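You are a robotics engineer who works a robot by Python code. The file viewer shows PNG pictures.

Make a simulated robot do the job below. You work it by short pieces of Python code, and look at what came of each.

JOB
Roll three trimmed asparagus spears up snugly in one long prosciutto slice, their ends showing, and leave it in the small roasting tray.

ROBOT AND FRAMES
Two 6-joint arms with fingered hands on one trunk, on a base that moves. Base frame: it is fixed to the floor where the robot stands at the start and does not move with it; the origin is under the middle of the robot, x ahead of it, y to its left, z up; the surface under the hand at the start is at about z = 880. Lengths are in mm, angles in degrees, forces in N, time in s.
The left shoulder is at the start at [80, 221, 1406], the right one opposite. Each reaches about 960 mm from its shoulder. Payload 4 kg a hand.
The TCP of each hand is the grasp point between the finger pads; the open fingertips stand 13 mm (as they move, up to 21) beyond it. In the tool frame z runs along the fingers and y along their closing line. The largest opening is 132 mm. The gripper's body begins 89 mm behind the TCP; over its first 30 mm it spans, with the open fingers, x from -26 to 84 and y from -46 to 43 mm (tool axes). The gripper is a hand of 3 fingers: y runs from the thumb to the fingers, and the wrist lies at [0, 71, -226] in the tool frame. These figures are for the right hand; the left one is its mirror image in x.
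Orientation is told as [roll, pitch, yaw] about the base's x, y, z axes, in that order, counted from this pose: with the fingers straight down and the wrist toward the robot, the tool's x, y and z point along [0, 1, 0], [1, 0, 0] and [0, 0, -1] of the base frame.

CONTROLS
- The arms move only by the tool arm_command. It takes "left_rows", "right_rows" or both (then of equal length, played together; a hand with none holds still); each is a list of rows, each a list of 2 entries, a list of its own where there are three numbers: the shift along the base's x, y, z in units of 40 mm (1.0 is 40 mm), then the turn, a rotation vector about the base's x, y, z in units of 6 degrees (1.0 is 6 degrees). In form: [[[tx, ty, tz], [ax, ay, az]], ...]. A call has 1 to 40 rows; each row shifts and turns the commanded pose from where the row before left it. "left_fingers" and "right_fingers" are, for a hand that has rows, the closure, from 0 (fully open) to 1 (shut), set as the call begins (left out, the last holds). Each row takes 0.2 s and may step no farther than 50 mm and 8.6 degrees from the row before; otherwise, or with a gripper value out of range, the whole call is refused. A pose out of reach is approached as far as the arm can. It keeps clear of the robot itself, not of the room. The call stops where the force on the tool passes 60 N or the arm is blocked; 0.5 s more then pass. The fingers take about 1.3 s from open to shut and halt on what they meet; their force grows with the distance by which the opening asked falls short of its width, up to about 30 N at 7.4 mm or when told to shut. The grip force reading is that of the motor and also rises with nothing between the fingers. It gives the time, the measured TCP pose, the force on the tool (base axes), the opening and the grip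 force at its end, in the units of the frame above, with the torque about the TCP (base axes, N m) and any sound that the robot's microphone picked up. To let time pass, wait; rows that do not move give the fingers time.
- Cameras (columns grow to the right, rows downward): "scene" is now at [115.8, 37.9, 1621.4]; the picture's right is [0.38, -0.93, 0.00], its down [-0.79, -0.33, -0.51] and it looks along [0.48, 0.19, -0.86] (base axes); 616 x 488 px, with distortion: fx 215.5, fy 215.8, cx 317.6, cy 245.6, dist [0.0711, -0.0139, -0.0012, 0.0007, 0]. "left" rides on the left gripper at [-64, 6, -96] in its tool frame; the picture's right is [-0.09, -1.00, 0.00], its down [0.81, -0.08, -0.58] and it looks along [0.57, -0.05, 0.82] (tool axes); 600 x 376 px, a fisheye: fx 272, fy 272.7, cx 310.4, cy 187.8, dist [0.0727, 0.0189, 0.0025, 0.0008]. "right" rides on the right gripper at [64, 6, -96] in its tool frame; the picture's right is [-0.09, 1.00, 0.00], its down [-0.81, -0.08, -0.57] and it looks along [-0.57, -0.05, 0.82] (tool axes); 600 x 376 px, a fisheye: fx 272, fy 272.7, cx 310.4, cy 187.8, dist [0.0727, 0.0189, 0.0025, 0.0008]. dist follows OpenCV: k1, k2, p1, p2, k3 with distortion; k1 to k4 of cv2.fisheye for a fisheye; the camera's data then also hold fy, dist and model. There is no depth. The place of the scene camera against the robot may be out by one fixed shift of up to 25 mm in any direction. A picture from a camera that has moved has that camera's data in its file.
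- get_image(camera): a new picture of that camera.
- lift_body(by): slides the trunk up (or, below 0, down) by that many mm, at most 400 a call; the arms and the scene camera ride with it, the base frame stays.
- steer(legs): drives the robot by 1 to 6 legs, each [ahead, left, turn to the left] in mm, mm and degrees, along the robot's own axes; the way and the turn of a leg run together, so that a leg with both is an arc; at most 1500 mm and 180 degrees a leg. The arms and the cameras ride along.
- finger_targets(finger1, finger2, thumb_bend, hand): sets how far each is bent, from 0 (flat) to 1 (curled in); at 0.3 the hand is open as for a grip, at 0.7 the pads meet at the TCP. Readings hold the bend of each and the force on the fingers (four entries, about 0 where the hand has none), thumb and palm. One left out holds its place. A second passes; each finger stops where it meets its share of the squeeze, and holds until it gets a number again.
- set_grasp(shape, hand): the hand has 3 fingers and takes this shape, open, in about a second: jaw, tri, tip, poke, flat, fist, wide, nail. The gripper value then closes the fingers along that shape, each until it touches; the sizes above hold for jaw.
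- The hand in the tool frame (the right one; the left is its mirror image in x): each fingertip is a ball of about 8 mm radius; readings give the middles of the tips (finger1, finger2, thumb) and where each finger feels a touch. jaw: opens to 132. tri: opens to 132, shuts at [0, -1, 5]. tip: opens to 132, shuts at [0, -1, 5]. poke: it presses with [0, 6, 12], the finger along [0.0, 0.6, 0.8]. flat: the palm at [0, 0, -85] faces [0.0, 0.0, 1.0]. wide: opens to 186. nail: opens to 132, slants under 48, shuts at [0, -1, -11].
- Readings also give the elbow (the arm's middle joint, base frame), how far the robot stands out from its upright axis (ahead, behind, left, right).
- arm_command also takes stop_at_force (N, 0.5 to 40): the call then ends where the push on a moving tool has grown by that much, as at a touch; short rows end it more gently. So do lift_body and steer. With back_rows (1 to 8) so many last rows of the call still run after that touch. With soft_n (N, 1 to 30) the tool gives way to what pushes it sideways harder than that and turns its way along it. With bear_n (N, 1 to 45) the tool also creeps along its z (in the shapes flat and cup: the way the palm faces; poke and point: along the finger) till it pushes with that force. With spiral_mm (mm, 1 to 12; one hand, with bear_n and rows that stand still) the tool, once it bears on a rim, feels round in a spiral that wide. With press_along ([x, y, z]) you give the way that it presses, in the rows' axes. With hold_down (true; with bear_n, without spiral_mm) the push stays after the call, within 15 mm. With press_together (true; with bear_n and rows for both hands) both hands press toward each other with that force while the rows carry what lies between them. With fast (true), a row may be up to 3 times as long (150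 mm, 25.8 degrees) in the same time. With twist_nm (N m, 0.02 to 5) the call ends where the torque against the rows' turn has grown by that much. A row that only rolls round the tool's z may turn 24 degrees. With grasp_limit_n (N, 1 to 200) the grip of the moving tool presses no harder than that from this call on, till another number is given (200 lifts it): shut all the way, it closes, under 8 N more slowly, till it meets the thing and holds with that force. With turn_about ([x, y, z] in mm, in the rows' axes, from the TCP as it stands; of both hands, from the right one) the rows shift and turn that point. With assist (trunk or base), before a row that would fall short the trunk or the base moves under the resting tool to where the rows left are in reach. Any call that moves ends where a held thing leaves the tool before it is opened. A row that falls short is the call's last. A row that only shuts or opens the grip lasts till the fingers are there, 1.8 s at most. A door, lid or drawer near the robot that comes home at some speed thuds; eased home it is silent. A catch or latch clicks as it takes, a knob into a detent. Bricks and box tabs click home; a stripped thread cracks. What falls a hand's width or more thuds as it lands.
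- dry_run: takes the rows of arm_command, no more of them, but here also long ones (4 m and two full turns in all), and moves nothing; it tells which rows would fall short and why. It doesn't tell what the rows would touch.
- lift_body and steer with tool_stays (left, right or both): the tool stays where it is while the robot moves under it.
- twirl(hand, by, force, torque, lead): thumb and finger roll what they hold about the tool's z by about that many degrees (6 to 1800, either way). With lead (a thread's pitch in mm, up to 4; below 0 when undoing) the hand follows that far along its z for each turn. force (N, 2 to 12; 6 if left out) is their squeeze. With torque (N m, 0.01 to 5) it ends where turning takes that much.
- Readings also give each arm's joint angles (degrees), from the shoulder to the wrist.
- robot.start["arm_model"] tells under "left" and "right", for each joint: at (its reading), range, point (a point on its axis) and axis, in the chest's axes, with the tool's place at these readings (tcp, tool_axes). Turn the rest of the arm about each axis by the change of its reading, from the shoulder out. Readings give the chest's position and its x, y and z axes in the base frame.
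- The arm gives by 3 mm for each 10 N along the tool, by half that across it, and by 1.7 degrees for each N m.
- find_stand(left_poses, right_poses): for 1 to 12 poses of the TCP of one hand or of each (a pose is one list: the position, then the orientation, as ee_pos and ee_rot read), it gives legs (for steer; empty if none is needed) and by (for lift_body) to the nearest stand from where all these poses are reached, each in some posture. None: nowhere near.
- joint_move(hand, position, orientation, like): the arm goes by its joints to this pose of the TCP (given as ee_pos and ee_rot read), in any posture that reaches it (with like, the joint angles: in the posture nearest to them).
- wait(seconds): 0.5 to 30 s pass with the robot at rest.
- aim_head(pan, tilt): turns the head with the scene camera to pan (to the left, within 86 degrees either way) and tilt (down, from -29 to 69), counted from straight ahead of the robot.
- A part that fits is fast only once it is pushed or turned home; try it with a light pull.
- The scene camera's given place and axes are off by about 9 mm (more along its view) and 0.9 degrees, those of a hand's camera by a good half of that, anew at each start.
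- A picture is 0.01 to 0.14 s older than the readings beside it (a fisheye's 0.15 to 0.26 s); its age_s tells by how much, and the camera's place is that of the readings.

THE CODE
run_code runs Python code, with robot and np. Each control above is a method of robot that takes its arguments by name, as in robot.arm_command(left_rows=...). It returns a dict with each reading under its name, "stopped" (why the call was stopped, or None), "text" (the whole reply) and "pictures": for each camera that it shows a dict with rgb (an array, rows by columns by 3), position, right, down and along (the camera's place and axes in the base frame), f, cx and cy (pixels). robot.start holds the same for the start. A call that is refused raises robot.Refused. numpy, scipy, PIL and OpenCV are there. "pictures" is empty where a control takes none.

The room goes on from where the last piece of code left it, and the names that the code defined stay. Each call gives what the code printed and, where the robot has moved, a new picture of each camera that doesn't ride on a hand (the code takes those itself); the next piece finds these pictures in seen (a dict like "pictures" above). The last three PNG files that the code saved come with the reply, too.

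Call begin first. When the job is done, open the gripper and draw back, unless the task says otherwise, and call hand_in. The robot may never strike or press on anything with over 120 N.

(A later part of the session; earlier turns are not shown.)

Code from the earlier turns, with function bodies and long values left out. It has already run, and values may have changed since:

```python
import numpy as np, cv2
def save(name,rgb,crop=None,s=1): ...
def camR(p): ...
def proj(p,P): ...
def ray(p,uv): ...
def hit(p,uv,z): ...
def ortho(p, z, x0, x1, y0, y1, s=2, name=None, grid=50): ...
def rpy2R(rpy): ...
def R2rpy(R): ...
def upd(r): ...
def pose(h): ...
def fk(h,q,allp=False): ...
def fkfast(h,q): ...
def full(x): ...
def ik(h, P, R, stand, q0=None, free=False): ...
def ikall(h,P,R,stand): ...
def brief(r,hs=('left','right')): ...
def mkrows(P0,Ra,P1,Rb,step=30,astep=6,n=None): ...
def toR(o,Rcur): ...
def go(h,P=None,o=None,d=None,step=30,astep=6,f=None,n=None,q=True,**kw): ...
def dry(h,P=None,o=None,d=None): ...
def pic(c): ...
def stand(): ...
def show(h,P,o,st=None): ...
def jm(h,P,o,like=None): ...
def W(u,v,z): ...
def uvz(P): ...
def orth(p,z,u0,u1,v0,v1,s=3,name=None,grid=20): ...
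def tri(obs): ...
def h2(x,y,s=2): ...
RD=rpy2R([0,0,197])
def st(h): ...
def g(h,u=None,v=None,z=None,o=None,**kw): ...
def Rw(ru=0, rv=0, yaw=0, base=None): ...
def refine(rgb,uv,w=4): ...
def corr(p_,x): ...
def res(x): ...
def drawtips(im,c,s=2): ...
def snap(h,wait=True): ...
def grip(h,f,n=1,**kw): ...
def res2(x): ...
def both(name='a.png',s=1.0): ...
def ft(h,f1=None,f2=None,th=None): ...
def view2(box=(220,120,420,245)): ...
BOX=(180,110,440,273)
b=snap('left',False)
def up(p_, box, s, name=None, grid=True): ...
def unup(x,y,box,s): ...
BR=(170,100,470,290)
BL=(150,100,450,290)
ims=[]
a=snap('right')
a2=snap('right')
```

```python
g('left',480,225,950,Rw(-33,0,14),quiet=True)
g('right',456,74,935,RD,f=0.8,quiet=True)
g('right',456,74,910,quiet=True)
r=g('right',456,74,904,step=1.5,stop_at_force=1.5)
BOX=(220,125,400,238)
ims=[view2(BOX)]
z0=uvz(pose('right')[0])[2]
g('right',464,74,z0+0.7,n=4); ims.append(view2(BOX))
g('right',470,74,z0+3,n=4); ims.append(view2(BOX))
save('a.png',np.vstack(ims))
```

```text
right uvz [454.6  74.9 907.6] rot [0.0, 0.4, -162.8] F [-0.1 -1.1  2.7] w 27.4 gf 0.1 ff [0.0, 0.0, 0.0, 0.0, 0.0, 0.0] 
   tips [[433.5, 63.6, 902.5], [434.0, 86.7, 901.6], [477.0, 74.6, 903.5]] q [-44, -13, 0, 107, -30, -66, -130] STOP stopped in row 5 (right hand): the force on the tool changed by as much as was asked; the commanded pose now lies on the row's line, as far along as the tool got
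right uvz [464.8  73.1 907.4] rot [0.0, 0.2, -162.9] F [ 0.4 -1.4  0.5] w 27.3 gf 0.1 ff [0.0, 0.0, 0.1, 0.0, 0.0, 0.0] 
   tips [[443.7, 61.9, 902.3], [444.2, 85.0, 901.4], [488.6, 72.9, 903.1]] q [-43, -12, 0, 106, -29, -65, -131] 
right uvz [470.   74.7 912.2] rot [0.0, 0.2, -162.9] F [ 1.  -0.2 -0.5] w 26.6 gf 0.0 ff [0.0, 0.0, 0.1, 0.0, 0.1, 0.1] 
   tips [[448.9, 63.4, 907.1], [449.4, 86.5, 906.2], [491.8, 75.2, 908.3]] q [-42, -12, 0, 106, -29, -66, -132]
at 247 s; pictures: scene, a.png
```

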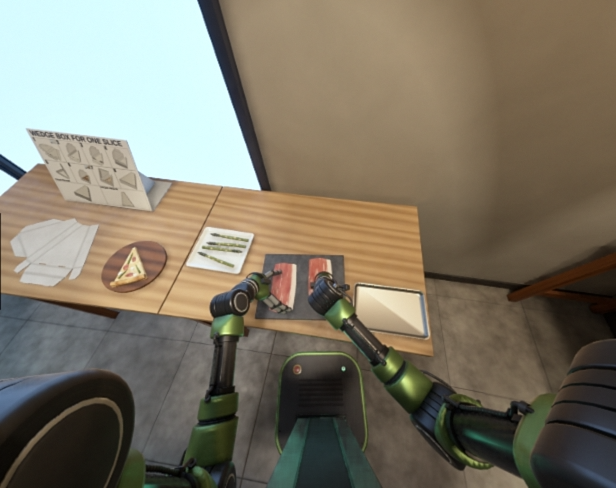

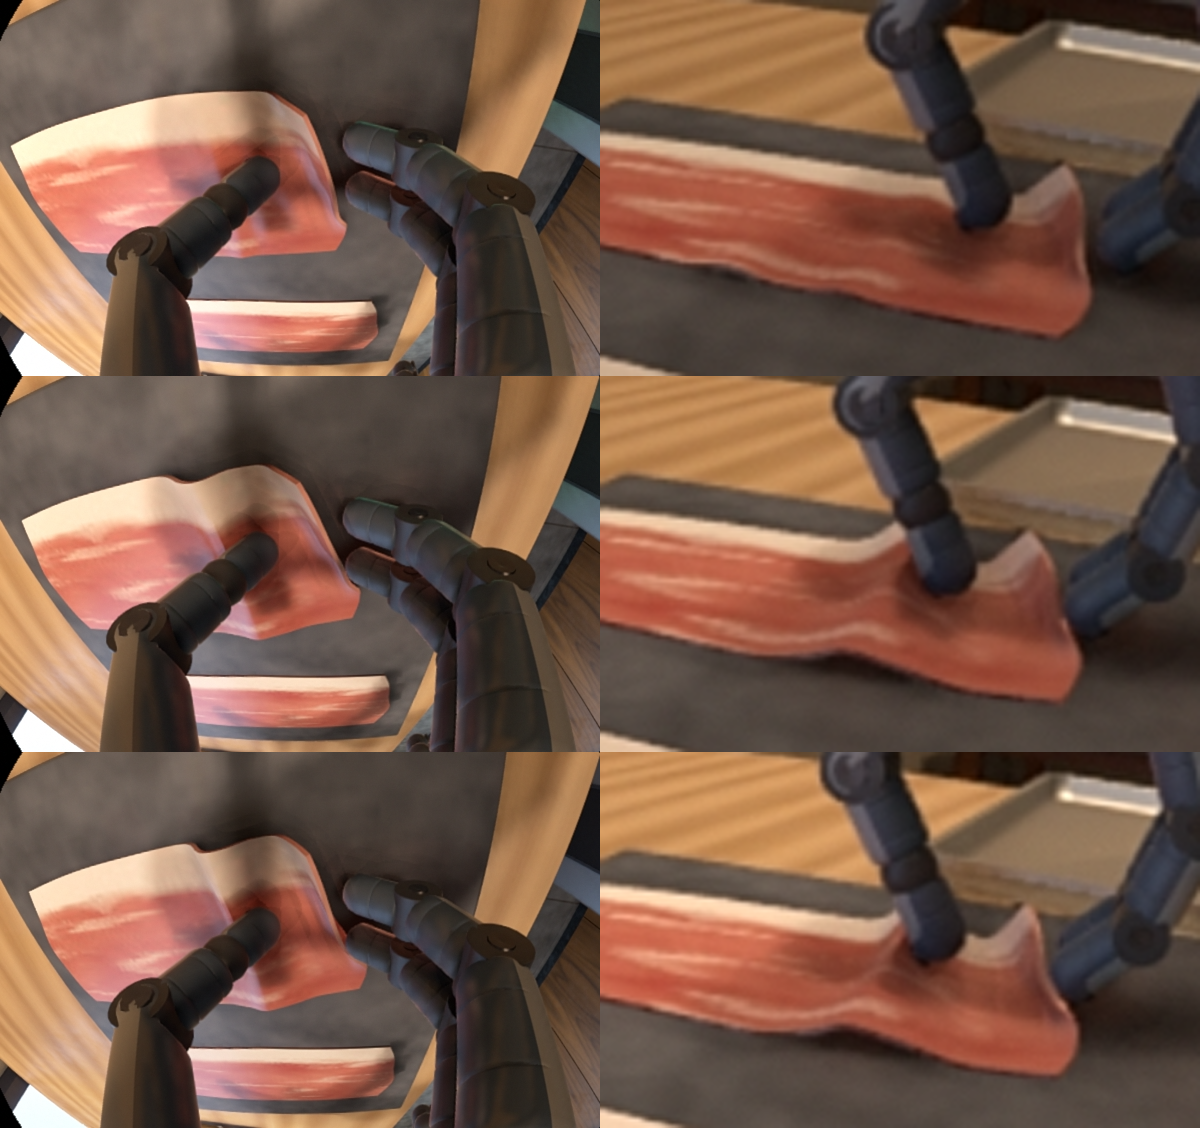

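```python
g('right',466,74,909,n=3,quiet=True)
upd(robot.arm_command(right_rows=[[[0,0,0],[0,0,0]]]*6,bear_n=2)); st('right')
ims=[view2(BOX)]
grip('right',0.9,n=4,bear_n=2,grasp_limit_n=6); st('right'); ims.append(view2(BOX))
save('a.png',np.vstack(ims))
```

```text
right uvz [465.5  74.4 907.5] rot [-0.1, 0.4, -162.9] F [ 0.5 -0.5  1.9] w 26.6 gf 0.1 ff [0.0, 0.0, 0.0, 0.0, 0.0, 0.0] 
   tips [[444.4, 63.1, 902.3], [444.9, 86.2, 901.5], [487.3, 74.9, 903.7]] q [-43, -12, 0, 106, -29, -65, -131] 
right uvz [465.4  74.2 906.2] rot [-0.1, 0.4, -162.9] F [-1.4 -0.2  2.7] w 13.3 gf 0.0 ff [0.1, 0.1, 0.0, 0.0, 0.0, 0.0] 
   tips [[451.8, 62.1, 901.0], [450.1, 85.9, 900.8], [478.9, 74.6, 902.9]] q [-43, -12, 0, 106, -29, -65, -131] STOP stopped in row 4 (right hand): the held thing left the tool; the commanded pose is now the measured one
at 252 s; pictures: scene, a.png
```

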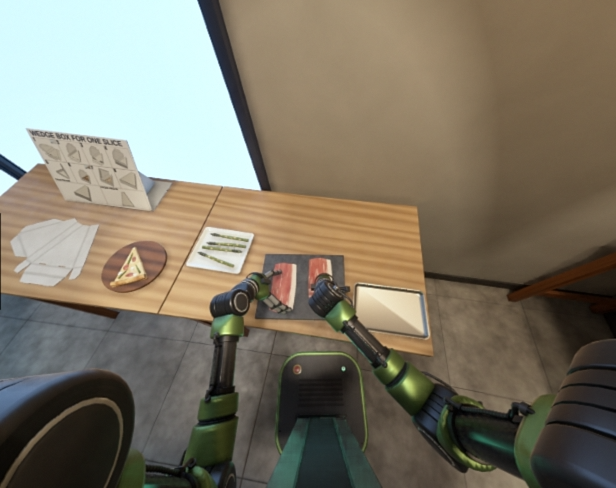

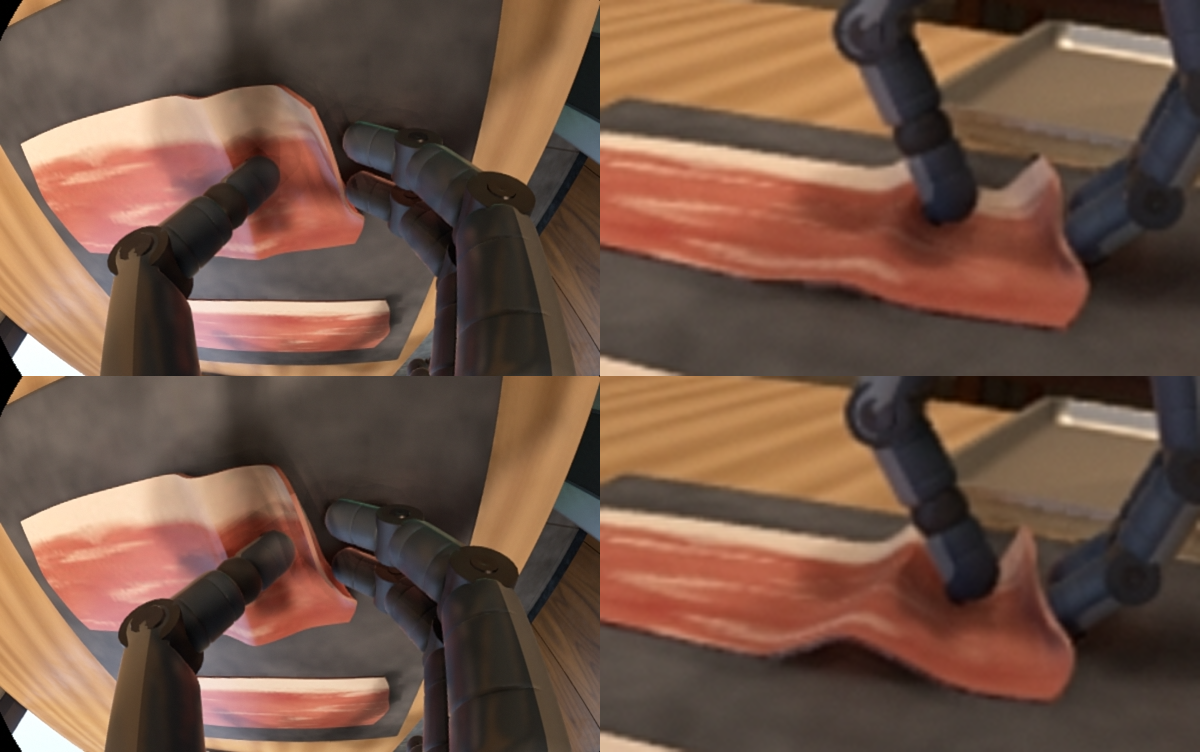

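```python
grip('right',1.0,n=7,grasp_limit_n=4); st('right'); ims=[view2(BOX)]
g('right',467,74,925,step=4); ims.append(view2(BOX))
save('a.png',np.vstack(ims))
```

```text
right uvz [464.8  73.9 907.5] rot [-0.1, 0.5, -162.9] F [0.8 0.5 4.4] w 0.0 gf 4.7 ff [0.1, 0.1, 0.0, 0.0, 0.0, 0.0] 
   tips [[461.6, 61.9, 901.4], [460.7, 86.0, 901.4], [474.4, 74.1, 902.4]] q [-43, -12, 0, 106, -29, -65, -131] 
right uvz [467.2  73.7 923.4] rot [-0.1, 0.2, -162.9] F [-0.4  0.7 -0.8] w 0.0 gf 4.3 ff [0.0, 0.0, 0.0, 0.0, 0.1, 0.0] 
   tips [[463.9, 61.7, 917.3], [463.0, 85.8, 917.3], [476.7, 73.9, 918.2]] q [-42, -12, 0, 108, -28, -67, -133]
at 256 s; pictures: scene, a.png
```

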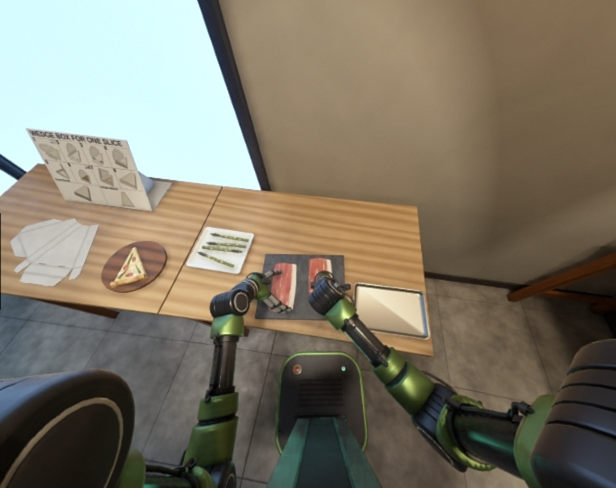

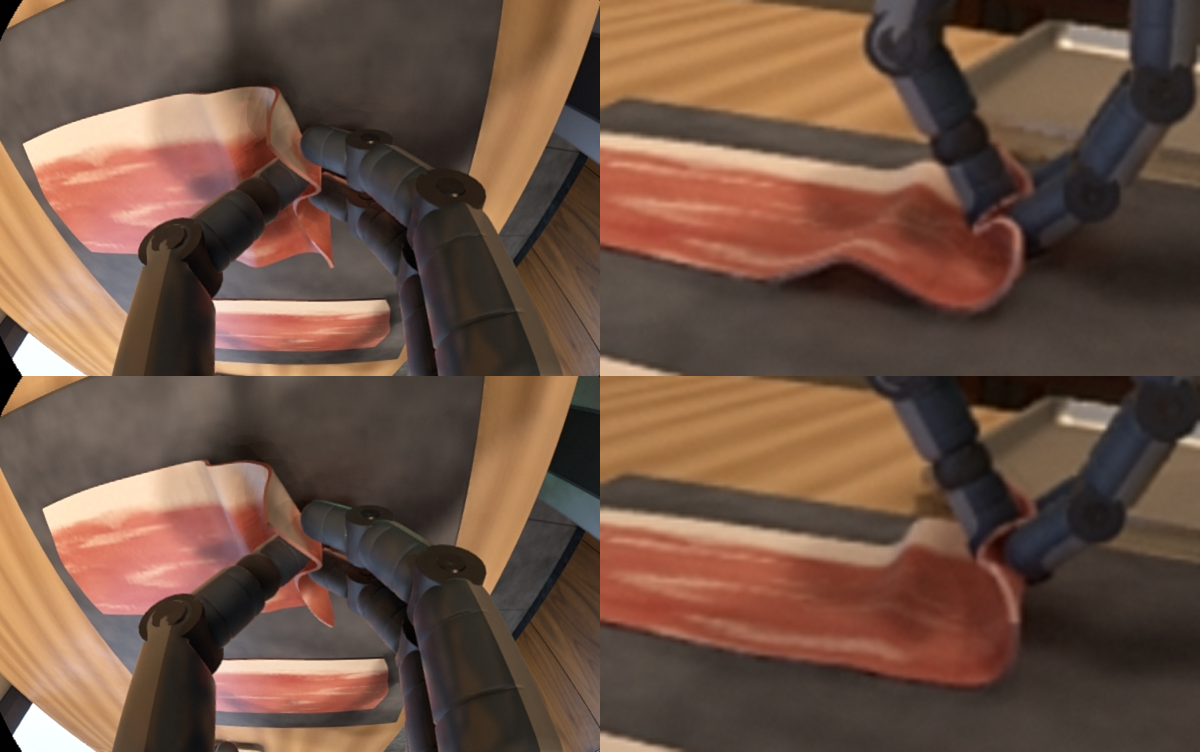

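```python
g('right',432,76,915,step=4); ims=[view2(BOX)]
g('right',432,76,911,step=2,quiet=True)
grip('right',0.75,n=4); st('right')
g('right',432,76,950,step=8,quiet=True); ims.append(view2(BOX))
save('a.png',np.vstack(ims))
g('right',490,100,960,Rw(-30,0,0),f=0.0,grasp_limit_n=200,quiet=True)
a=snap('right'); orth(a,893,390,660,20,160,3,'b.png')
```

```text
right uvz [432.6  75.5 914.6] rot [0.0, 0.2, -162.9] F [ 0.8  0.1 -0.1] w 0.0 gf 4.0 ff [0.0, 0.1, 0.0, 0.1, 0.0, 0.1] 
   tips [[429.3, 63.5, 908.5], [428.4, 87.6, 908.5], [442.1, 75.6, 909.4]] q [-48, -15, 0, 110, -31, -68, -127] 
right uvz [432.7  77.2 912.3] rot [-0.1, 0.2, -162.9] F [ 0.7 -0.2  0.7] w 32.0 gf 0.2 ff [0.0, 0.0, 0.1, 0.0, 0.0, 0.1] 
   tips [[408.6, 65.3, 906.5], [409.1, 89.1, 905.9], [458.2, 77.1, 909.1]] q [-48, -15, 0, 109, -31, -68, -127]
at 266 s; pictures: scene, a.png, b.png
```

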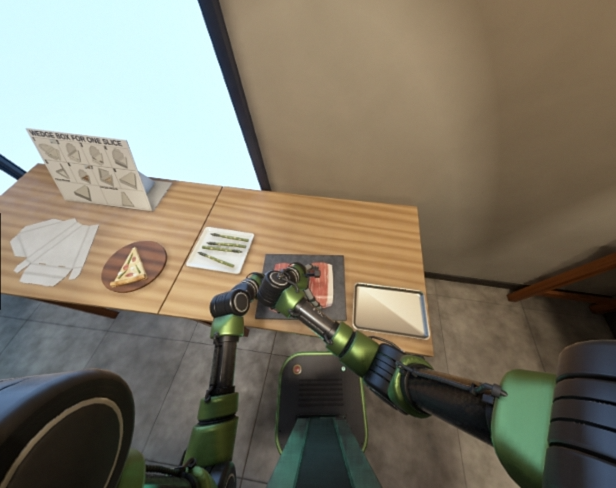

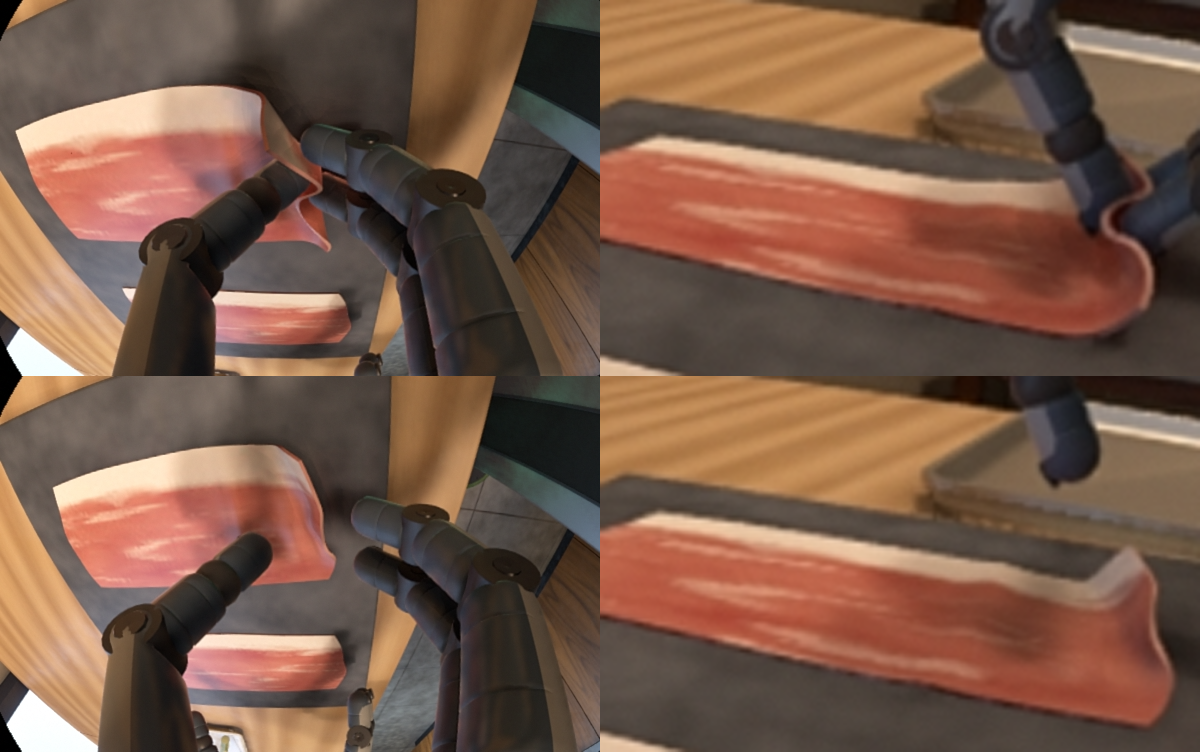

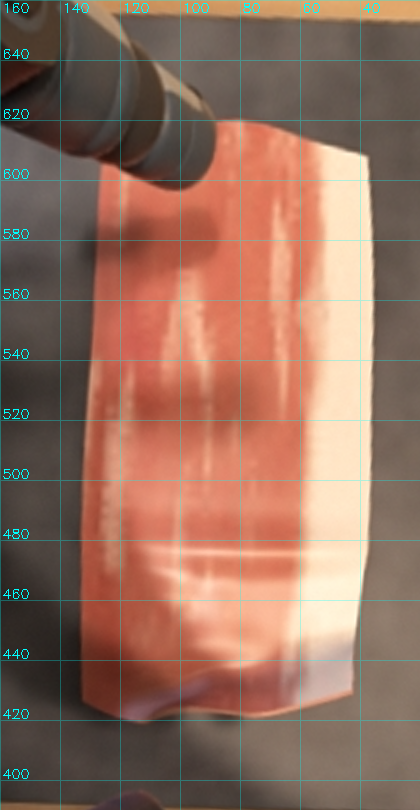

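```python
g('right',490,60,1080,Rw(0,0,-5),quiet=True)
show('left',W(450,380,1120),Rw(0,0,45))
g('left',460,330,1010,Rw(0,0,35))
g('left',450,400,1140,Rw(0,0,50))
for vb in (340,400):
  for cz in (1440,):
    b=W(91,vb,0); stn=(b[0],b[1],17.5,cz)
    show('right',W(748,495,900),Rw(0,0,-10),stn); show('right',W(640,530,900),Rw(0,0,-21),stn); show('right',W(700,450,1000),Rw(0,0,-8),stn)
b=W(91,88,0); stn=(b[0],b[1],17.5,1440)
show('right',W(440,88,905),RD,stn); show('right',W(440,88,1000),RD,stn); show('right',W(560,88,905),Rw(0,30,0),stn)
```

```text
left [ 319.  495. 1120.] [   0.    0. -118.] [([5, -14, 0, 145, -24, -97, -151], 2), ([5, -14, 0, 145, 156, 97, 29], 2)]
left uvz [ 461.2  330.4 1009.3] rot [0.1, 0.0, -128.0] F [-0.5 -0.3  0.5] w 131.7 gf 0.0 ff [0.0, 0.1, 0.0, 0.0, 0.0, 0.0] 
   tips [[393.5, 297.7, 1003.7], [408.0, 278.2, 1003.9], [522.7, 373.5, 1005.9]] q [-5, -22, 0, 131, -25, -77, -142] 
left uvz [ 447.8  399.9 1139.4] rot [0.0, -0.3, -112.8] F [-0.3 -0.4 -0.4] w 131.7 gf 0.1 ff [0.1, 0.0, 0.0, 0.0, 0.0, 0.0] 
   tips [[390.9, 350.5, 1134.2], [410.1, 335.6, 1134.4], [495.8, 457.6, 1135.6]] q [9, -10, 0, 146, -26, -102, -152] 
right [571. 692. 900.] [   0.    0. -173.] [([-37, 48, 0, 32, -35, -56, -119], 30), ([-37, 48, 0, 32, 145, 56, 61], 19), ([-37, 67, 0, -8, -47, -40, -101], -10)]
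right [457. 694. 900.] [  0.   0. 176.] [([-47, 35, 0, 55, -38, -77, -107], 38), ([-47, 35, 0, 55, 142, 77, 73], 22), ([-47, 77, 0, -31, 123, 45, 110], -33)]
right [ 538.  635. 1000.] [   0.    0. -171.] [([-36, 33, 0, 77, -27, -80, -138], 34), ([-36, 33, 0, 77, 153, 80, 42], 11), ([-36, 94, 0, -53, 110, 29, 104], -55)]
right [571. 692. 900.] [   0.    0. -173.] [([-33, 38, 0, 51, -30, -61, -129], 43), ([-33, 38, 0, 51, 150, 61, 51], 14), ([-33, 75, 0, -27, -60, -31, -89], -29)]
right [457. 694. 900.] [  0.   0. 176.] [([-43, 27, 0, 69, -36, -79, -114], 36), ([-43, 27, 0, 69, 144, 79, 66], 20), ([-43, 81, 0, -45, 112, 39, 121], -47)]
right [ 538.  635. 1000.] [   0.    0. -171.] [([-31, 27, 0, 86, -25, -81, -144], 28), ([-31, 27, 0, 86, 155, 81, 36], 9), ([-31, 97, 0, -62, 96, 24, 116], -64)]
right [395. 213. 905.] [   0.    0. -163.] [([-48, -12, 0, 120, -29, -80, -133], 27), ([-48, -12, 0, 120, 151, 80, 47], 13)]
right [ 395.  213. 1000.] [   0.    0. -163.] [([-48, -7, 0, 132, -29, -95, -142], 15), ([-48, -7, 0, 132, 151, 95, 38], 13)]
right [510. 248. 905.] [   0.  -30. -163.] [([-26, 17, 0, 86, -5, -94, -154], 18), ([-26, 17, 0, 86, 175, 94, 26], -11)]
at 271 s; pictures: scene
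```

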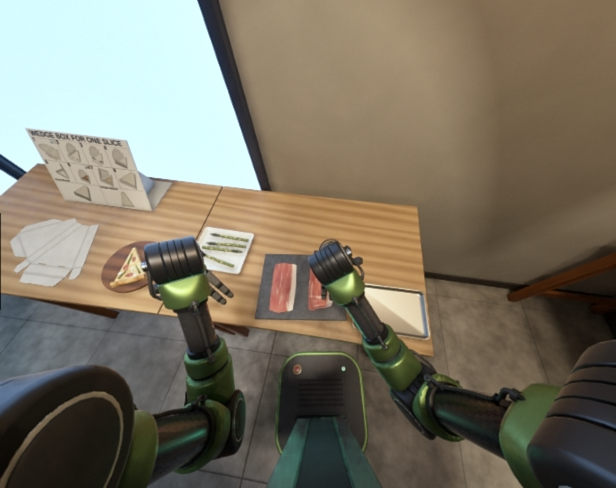

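```python
r=upd(robot.lift_body(by=-80))
def drive_to(u,v,hd=17.2):
    x,y,h_,_=stand(); d=W(u,v,0)[:2]-np.array([x,y]); c,s_=np.cos(np.radians(h_)),np.sin(np.radians(h_))
    legs=[[float(c*d[0]+s_*d[1]),float(-s_*d[0]+c*d[1]),0.0]]
    if abs(hd-h_)>1.5: legs.append([0,0,float(hd-h_)])
    r=upd(robot.steer(legs=legs)); print('base',uvz([stand()[0],stand()[1],0]).round(1),stand()[2:],r['stopped'])
drive_to(91,390)
g('right',690,500,990,Rw(-15,0,-10))
v1=snap('right')
g('right',690,450,975,Rw(10,0,-10))
v2=snap('right')
orth(v1,893,580,820,380,650,3,'a.png'); orth(v2,893,580,820,380,650,3,'b.png')
```

```text
base [ 91.9 386.1   0. ] (17.3, 1445.6) None
right uvz [689.1 501.2 989.6] rot [15.0, -0.2, -173.0] F [ 0.2 -0.6 -0.5] w 130.2 gf 0.1 ff [0.0, 0.1, 0.1, 0.1, 0.0, 0.0] 
   tips [[614.0, 501.8, 988.5], [617.6, 524.3, 981.8], [762.3, 487.6, 985.8]] q [-41, 38, 0, 64, -39, -85, -137] 
right uvz [690.7 449.2 974.2] rot [-10.0, 0.1, -173.5] F [0.5 0.2 0. ] w 130.2 gf 0.0 ff [0.0, 0.1, 0.0, 0.1, 0.0, 0.1] 
   tips [[616.0, 452.1, 967.6], [620.0, 475.2, 971.1], [764.1, 436.4, 970.8]] q [-29, 22, 0, 89, -19, -74, -137]
at 281 s; pictures: scene, a.png, b.png
```

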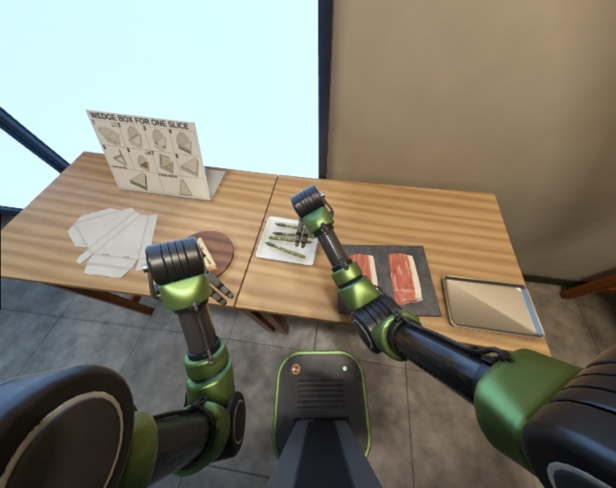

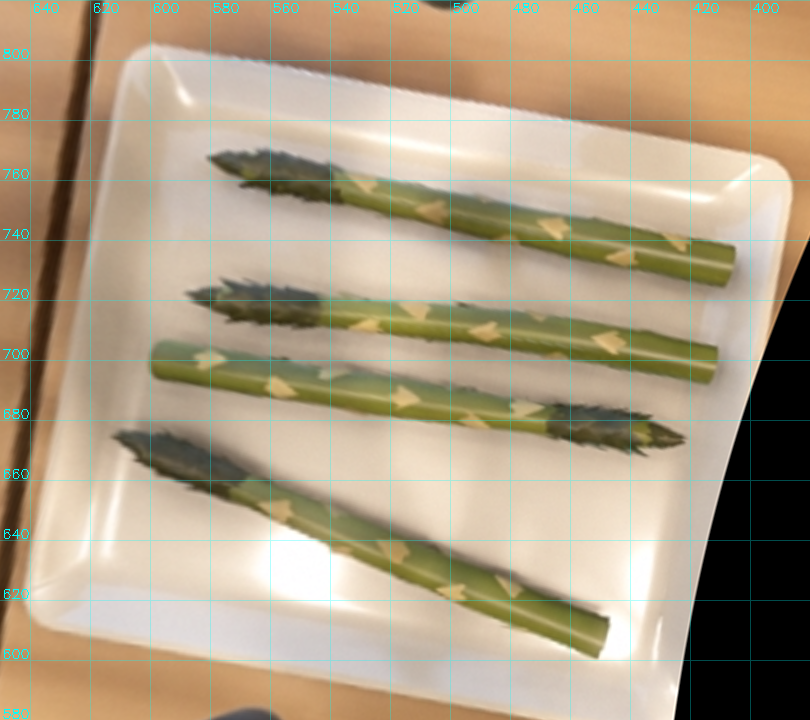

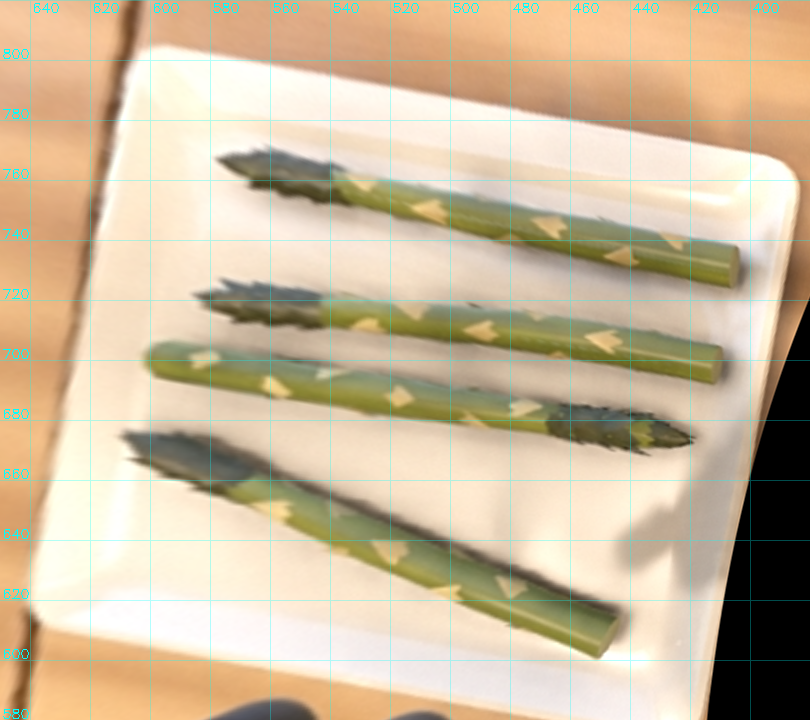

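```python
def o2w(x,y,z,u1,v1_,s): return W(u1-(y+.5)/s,v1_-(x+.5)/s,z)
SP={}
for n,t1,t2,bt in [('D',(208,158),(217,160),(731,266)),('C',(186,295),(193,296),(714,365)),('B',(685,439),(694,438),(152,359)),('A',(112,435),(121,436),(603,637))]:
    X,e=tri([(v1,proj(v1,o2w(*t1,893,820,650,3))[0]),(v2,proj(v2,o2w(*t2,893,820,650,3))[0])])
    bu=hit(v1,proj(v1,o2w(*bt,893,820,650,3)),890.5)[0]; tp=hit(v1,proj(v1,o2w(*t1,893,820,650,3)),890.5)[0]
    d=uvz(tp-bu); SP[n]=(uvz(bu),uvz(tp))
    print(n,uvz(X).round(1),e,'butt',uvz(bu).round(1),'tip',uvz(tp).round(1),'len',np.linalg.norm(d).round(1),'yaw',-np.degrees(np.arctan2(d[0],d[1])).round(1))
```

```text
D [769.  582.8 888.9] [0.0, 0.0] butt [731.8 405.4 890.5] tip [768.3 581.9 890.5] len 180.3 yaw -11.7
C [722.2 589.8 889.8] [0.0, 0.0] butt [698.4 411.1 890.5] tip [722.  589.3 890.5] len 179.8 yaw -7.5
B [673.6 420.1 887.4] [0.4, 0.5] butt [700.4 600.8 890.5] tip [673.4 420.9 890.5] len 181.9 yaw 171.5
A [674.6 615.6 888.9] [0.1, 0.1] butt [606.6 448.6 890.5] tip [674.8 614.3 890.5] len 179.2 yaw -22.4
at 281 s; pictures: none, as the robot has not moved
```

```python
def spear_pose(n,s_=86):
    b,t=SP[n]; d=(t-b)/np.linalg.norm(t-b); return b+d*s_, -np.degrees(np.arctan2(d[0],d[1]))
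c,yw=spear_pose('A'); print(c,yw)
g('right',c[0],c[1],950,Rw(0,0,yw),f=0.8,quiet=True)
g('right',c[0],c[1],916,quiet=True)
ims=[snap('right')['rgb']]
g('right',c[0],c[1],904,step=4,quiet=True)
r=g('right',c[0],c[1],894,step=1.5,stop_at_force=1.5)
ims.append(snap('right')['rgb']); save('a.png',np.hstack(ims))
```

```text
[639.29902175 528.11384355 890.5       ] -22.357733686310855
right uvz [639.9 527.7 899.7] rot [-0.1, -0.1, 174.8] F [-0.6  0.2  0.1] w 25.9 gf 0.1 ff [0.0, 0.0, 0.0, 0.0, 0.3, 0.0] 
   tips [[615.8, 525.1, 894.8], [625.3, 546.1, 894.5], [660.3, 520.0, 895.3]] q [-43, 28, 0, 67, -37, -79, -112] STOP stopped in row 6 (right hand): the force on the tool changed by as much as was asked; the commanded pose now lies on the row's line, as far along as the tool got
at 287 s; pictures: scene, a.png
```

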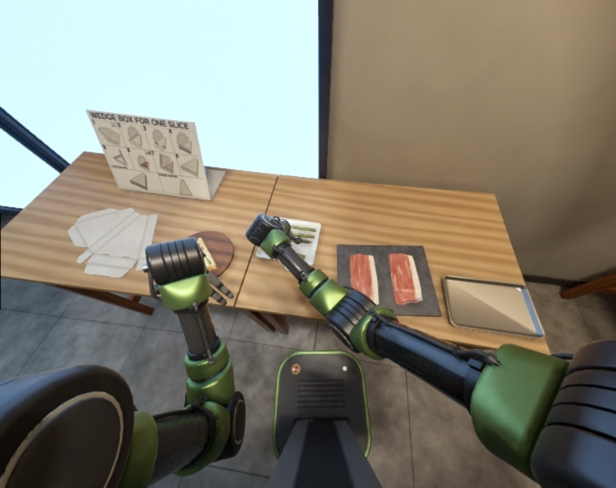

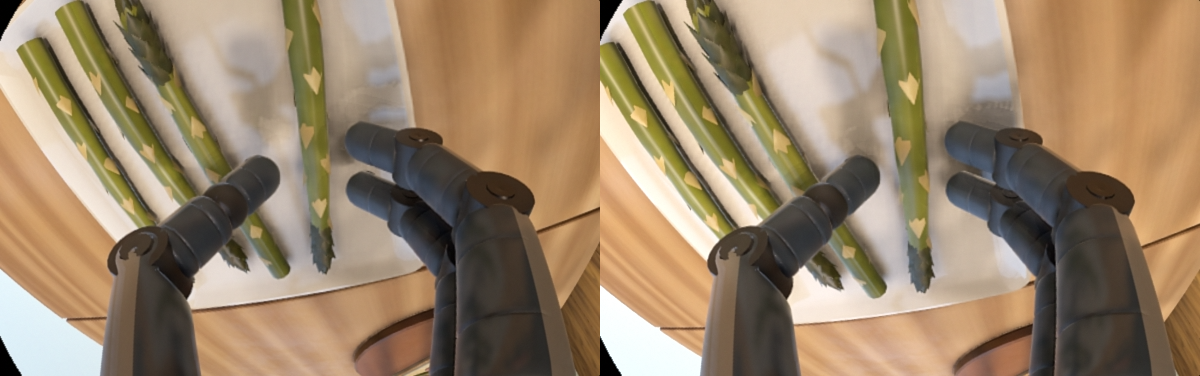

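```python
grip('right',1.0,n=8,grasp_limit_n=5); st('right')
ims=[snap('right')['rgb']]
g('right',z=915,step=4)
g('right',z=960,step=10)
ims.append(snap('right')['rgb']); save('a.png',np.hstack(ims))
```

```text
right uvz [639.8 527.6 899.8] rot [-0.1, -0.1, 174.8] F [ 0.2  0.1 -0.2] w 10.9 gf 5.1 ff [2.0, 2.4, 0.1, 0.0, 4.5, 0.1] 
   tips [[623.0, 521.9, 894.7], [632.9, 542.8, 895.9], [654.6, 522.5, 895.3]] q [-43, 28, 0, 67, -37, -79, -112] 
right uvz [638.  527.9 916.7] rot [-0.1, -0.1, 174.8] F [-0.3  0.4 -0.5] w 10.9 gf 5.2 ff [2.1, 2.4, 0.0, 0.1, 4.3, 0.0] 
   tips [[621.2, 522.3, 911.6], [631.2, 543.2, 912.8], [652.8, 522.9, 912.2]] q [-43, 28, 0, 70, -36, -81, -114] 
right uvz [637.6 528.5 959.7] rot [-0.1, -0.1, 174.8] F [0.7 0.4 0.1] w 11.2 gf 5.1 ff [2.4, 2.2, 0.0, 0.1, 4.8, 0.0] 
   tips [[622.0, 521.3, 955.2], [630.7, 543.7, 955.8], [652.4, 523.4, 955.2]] q [-43, 29, 0, 76, -36, -87, -118]
at 294 s; pictures: scene, a.png
```

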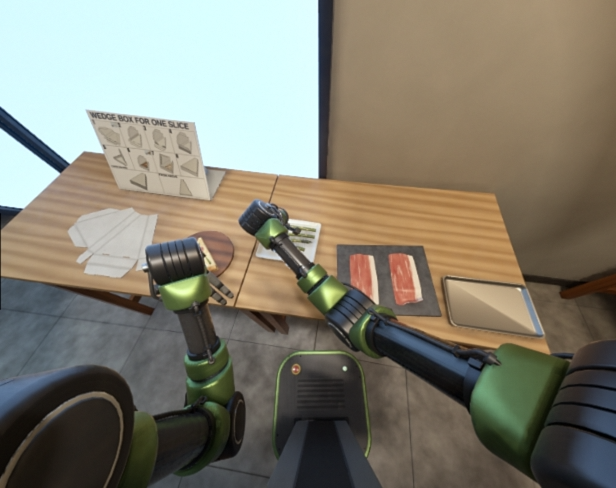

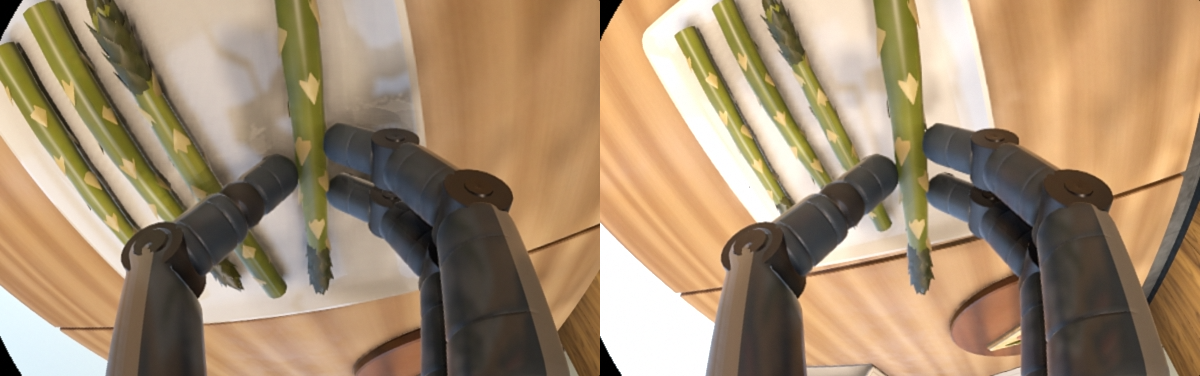

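```python
g('right',520,382,975,Rw(0,0,-2),step=20,astep=4)
drive_to(91,88)
g('right',472,83,950,Rw(0,0,-2),step=15)
a=snap('right'); orth(a,893,390,660,-20,200,3,'b.png'); save('a.png',a['rgb'],None,1.5)
```

```text
right uvz [521.2 382.  974.6] rot [0.4, -0.1, -164.7] F [ 0.3  1.1 -0.2] w 11.2 gf 5.1 ff [2.5, 2.3, 0.1, 0.0, 4.7, 0.1] 
   tips [[509.1, 369.8, 970.2], [509.4, 393.8, 970.6], [536.8, 382.4, 970.1]] q [-38, -1, 0, 120, -24, -86, -146] 
base [92.2 93.1  0. ] (17.4, 1444.3) None
right uvz [473.4  83.2 950.2] rot [0.1, -0.1, -164.7] F [ 0.   0.4 -0.6] w 11.2 gf 5.1 ff [2.4, 2.4, 0.1, 0.0, 4.8, 0.0] 
   tips [[461.3, 71.1, 945.7], [461.7, 95.1, 946.3], [489.0, 83.7, 945.7]] q [-42, -8, 0, 122, -27, -84, -140]
at 301 s; pictures: scene, b.png, a.png
```

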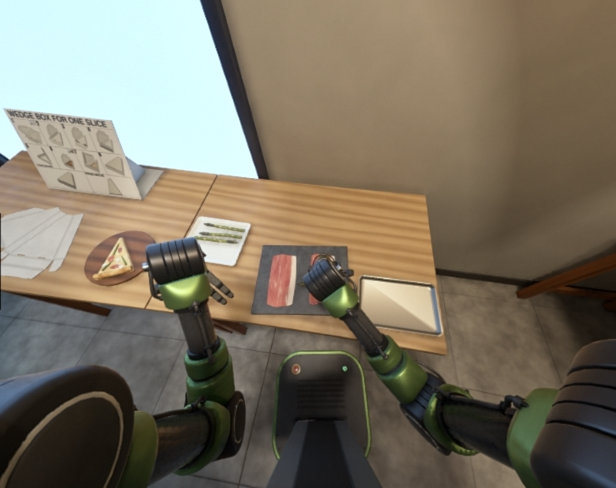

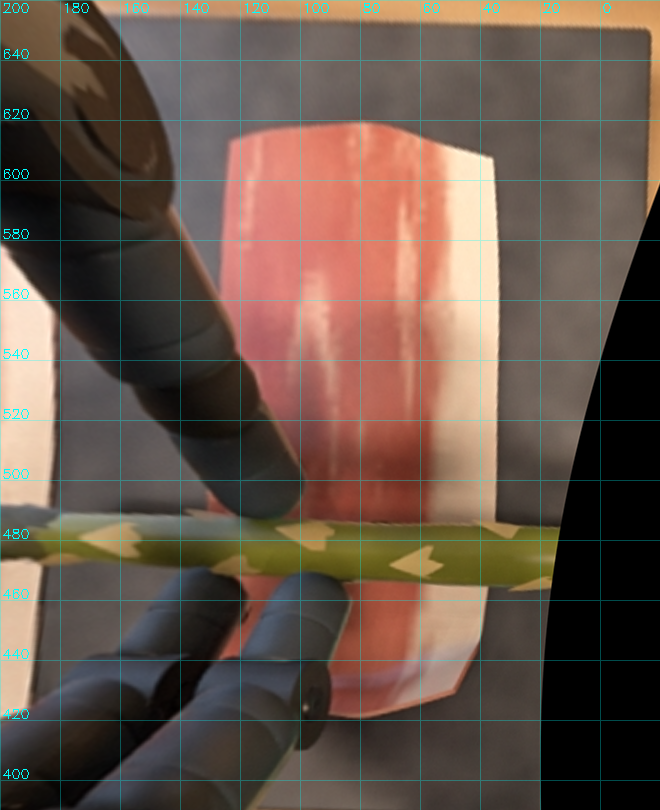

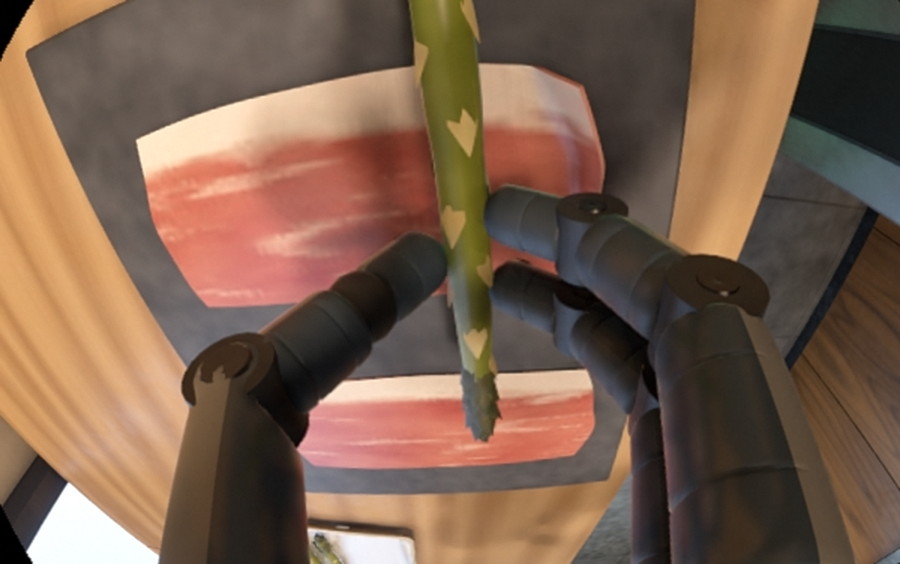

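```python
g('right',470.3,80,915,Rw(0,0,-2),step=8,quiet=True)
g('right',470.3,80,912,Rw(0,0,-2),step=8,quiet=True)
r=g('right',470.3,80,904,step=1.2,stop_at_force=1.5)
g('right',z=uvz(pose('right')[0])[2]+0.8,n=2,quiet=True)
grip('right',0.84,n=4); st('right')
ims=[snap('right')['rgb']]
g('right',z=945,step=6,quiet=True)
g('right',480,95,975,Rw(-15,0,-2),f=0.0,quiet=True)
a=snap('right'); ims.append(a['rgb']); save('a.png',np.hstack(ims)); orth(a,899,400,560,-30,200,4,'b.png')
```

```text
right uvz [470.9  79.  908. ] rot [-0.4, -0.2, -165.1] F [ 0.4 -0.2 -0.2] w 11.6 gf 4.5 ff [2.7, 2.6, 0.0, 0.0, 5.4, 0.1] 
   tips [[458.7, 67.0, 903.5], [459.2, 90.9, 904.2], [486.5, 79.3, 903.5]] q [-42, -10, 0, 118, -27, -78, -137] STOP stopped in row 7 (right hand): the force on the tool changed by as much as was asked; the commanded pose now lies on the row's line, as far along as the tool got
right uvz [471.2  79.2 908.4] rot [-0.4, -0.2, -165.2] F [ 0.   0.1 -0.7] w 22.7 gf 0.0 ff [0.1, 0.0, 0.0, 0.1, 0.0, 0.0] 
   tips [[451.9, 67.9, 902.8], [452.0, 92.2, 903.0], [491.3, 78.8, 903.6]] q [-42, -10, 0, 118, -27, -78, -137]
at 311 s; pictures: scene, a.png, b.png
```

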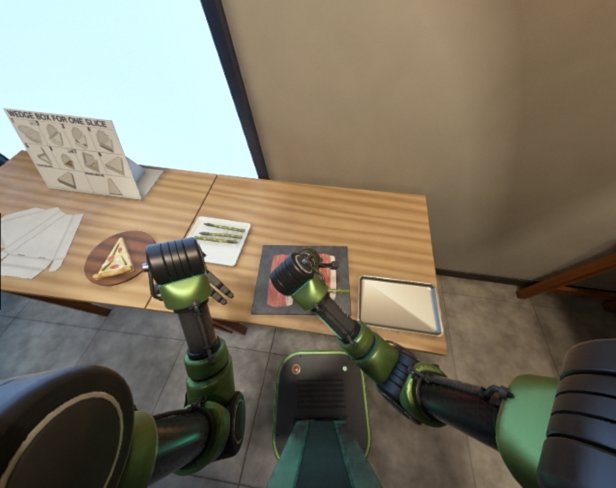

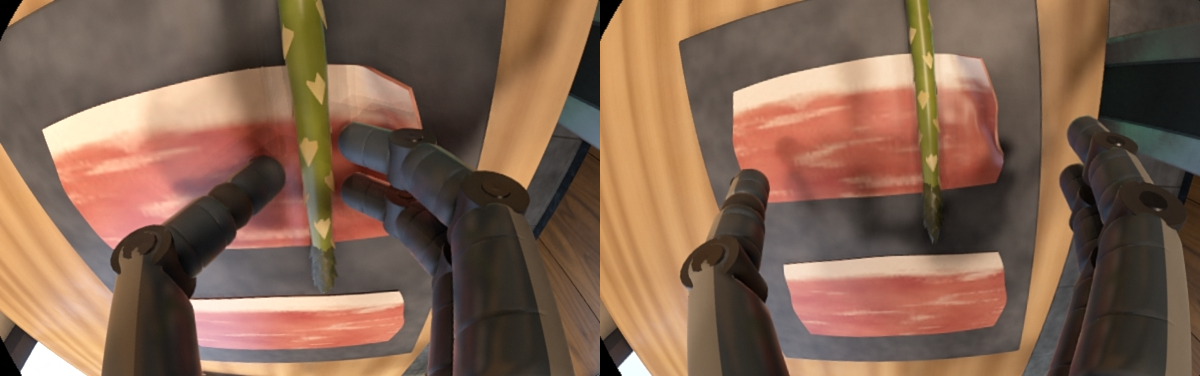

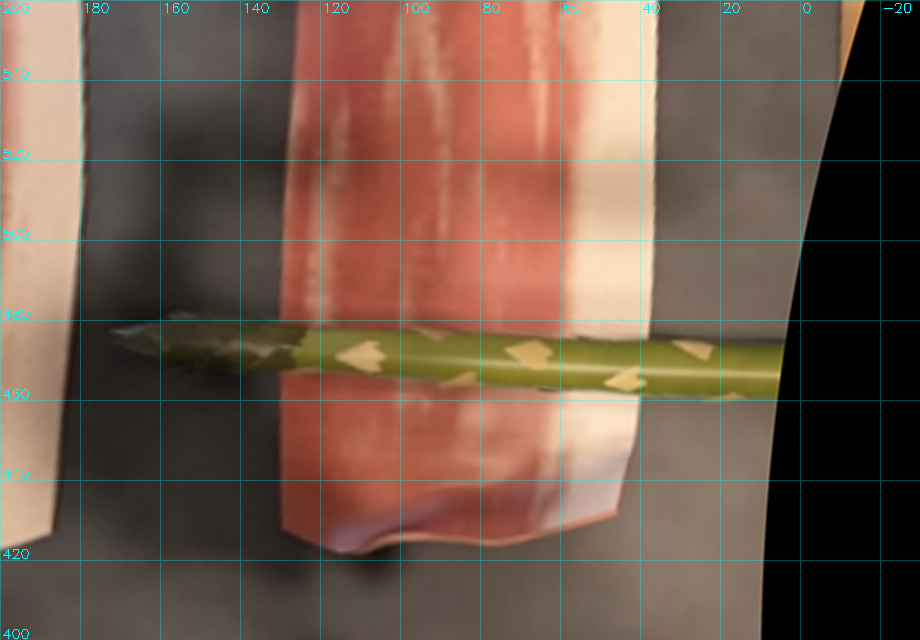

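```python
g('right',520,85,990,Rw(0,0,-5),f=0.75,quiet=True)
drive_to(91,390)
g('right',700,490,985,Rw(-10,0,-10),f=0.0,quiet=True)
v1=snap('right'); orth(v1,890,600,800,390,630,3.5,'a.png')
c,yw=spear_pose('B',86); print(c,yw-180)
```

```text
base [ 86.9 389.9   0. ] (17.1, 1444.0) None
right uvz [699.1 493.4 985.9] rot [9.9, -0.2, -173.2] F [-0.5  0.1  1.2] w 131.6 gf 0.1 ff [0.0, 0.1, 0.0, 0.1, 0.0, 0.0] 
   tips [[623.5, 493.5, 983.6], [628.5, 517.6, 979.3], [772.9, 479.3, 981.9]] q [-38, 37, 0, 67, -35, -82, -136] 
   !! short by 3.6
clock: 316.4
left_ee_pos: [222.7, 803.0, 1059.4]
left_ee_rot: [-0.2, -0.3, -113.1]
left_ft_force: [-0.2, 0.6, 0.1]
left_torque: [0.02, -0.02, 0.0]
left_width: 131.7
left_finger_force: 0.1
left_shape: jaw
left_bend: [0.3, 0.3, 0.3]
left_finger forces: [0.0, 0.0, 0.0, 0.0, 0.0, 0.0]
left_fingertips: [[-12.1, 74.3, 5.6], [12.2, 73.5, 5.4], [-0.1, -75.1, 3.4]]
left_joint angles: [8.6, -10.6, 0.0, 146.
[687.65236702 515.77397189 890.5       ] -8.531830457063734
at 317 s; pictures: scene, a.png
```

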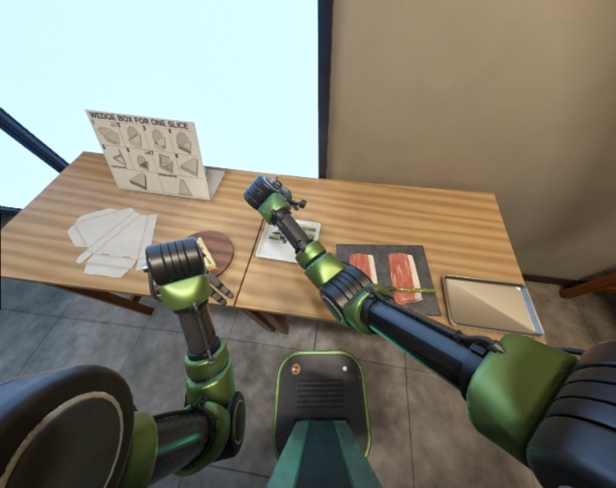

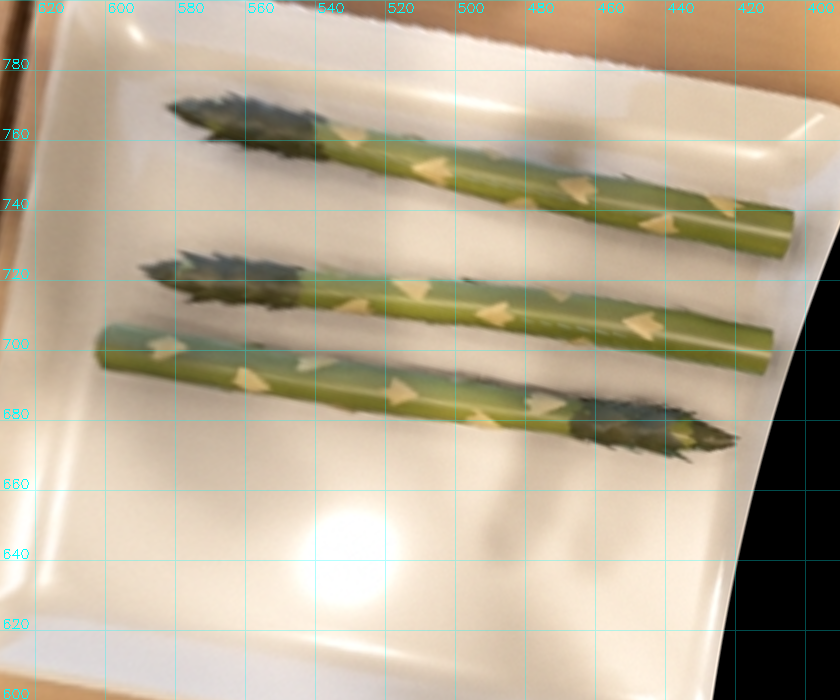

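```python
def gg(h,u,v,z,o=None,tol=0.8,**kw):
    # go, then correct once for the settling error
    r=g(h,u,v,z,o,quiet=True,**kw)
    if not r['stopped']:
        upd(robot.wait(seconds=0.5))
        if np.linalg.norm(uvz(pose(h)[0])-[u,v,z])>tol: r=g(h,u,v,z,o,quiet=True,n=2)
    return r
gg('right',679,517,935,Rw(0,0,-8.5),f=0.8)
gg('right',679,517,914,Rw(0,0,-8.5)); st('right')
ims=[snap('right')['rgb']]
g('right',679,517,902,step=1.5,stop_at_force=1.5)
ims.append(snap('right')['rgb']); save('a.png',np.hstack(ims))
```

```text
right uvz [679.1 516.5 914.6] rot [-0.2, -0.1, -171.7] F [-0.1 -0.1  0. ] w 26.7 gf 0.0 ff [0.1, 0.1, 0.0, 0.0, 0.1, 0.0] 
   tips [[656.5, 507.4, 910.3], [660.1, 532.1, 909.4], [701.3, 513.1, 910.2]] q [-39, 30, 0, 67, -30, -70, -129] 
right uvz [679.1 515.5 901.8] rot [-0.3, -0.1, -171.7] F [-0.2 -0.4 -0.6] w 26.4 gf 0.0 ff [0.1, 0.0, 0.0, 0.0, 0.1, 0.1] 
   tips [[656.5, 506.4, 897.5], [660.1, 531.1, 896.6], [701.3, 512.1, 897.4]] q [-39, 30, 0, 65, -31, -68, -128]
at 324 s; pictures: scene, a.png
```

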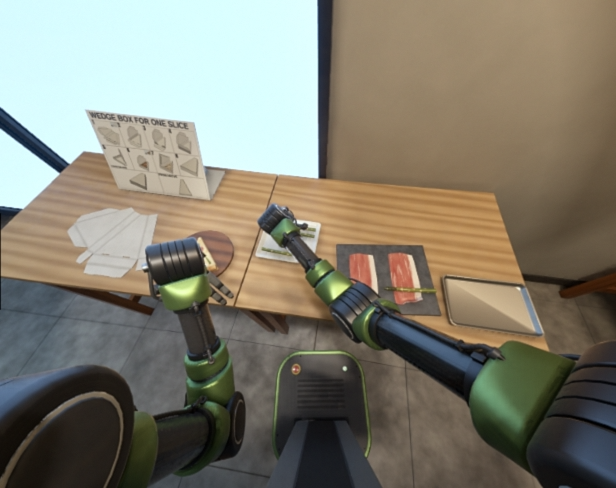

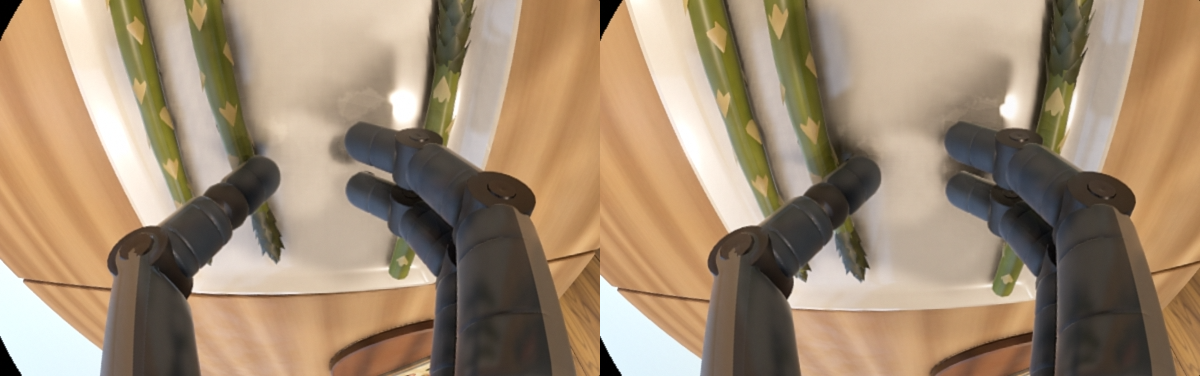

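```python
g('right',677,517,925,step=4,quiet=True)
g('right',690,490,985,Rw(-10,0,-10),f=0.0,step=15,quiet=True)
v1=snap('right'); orth(v1,890,590,800,390,640,3.5,'a.png')
```

```text
at 328 s; pictures: scene, a.png
```

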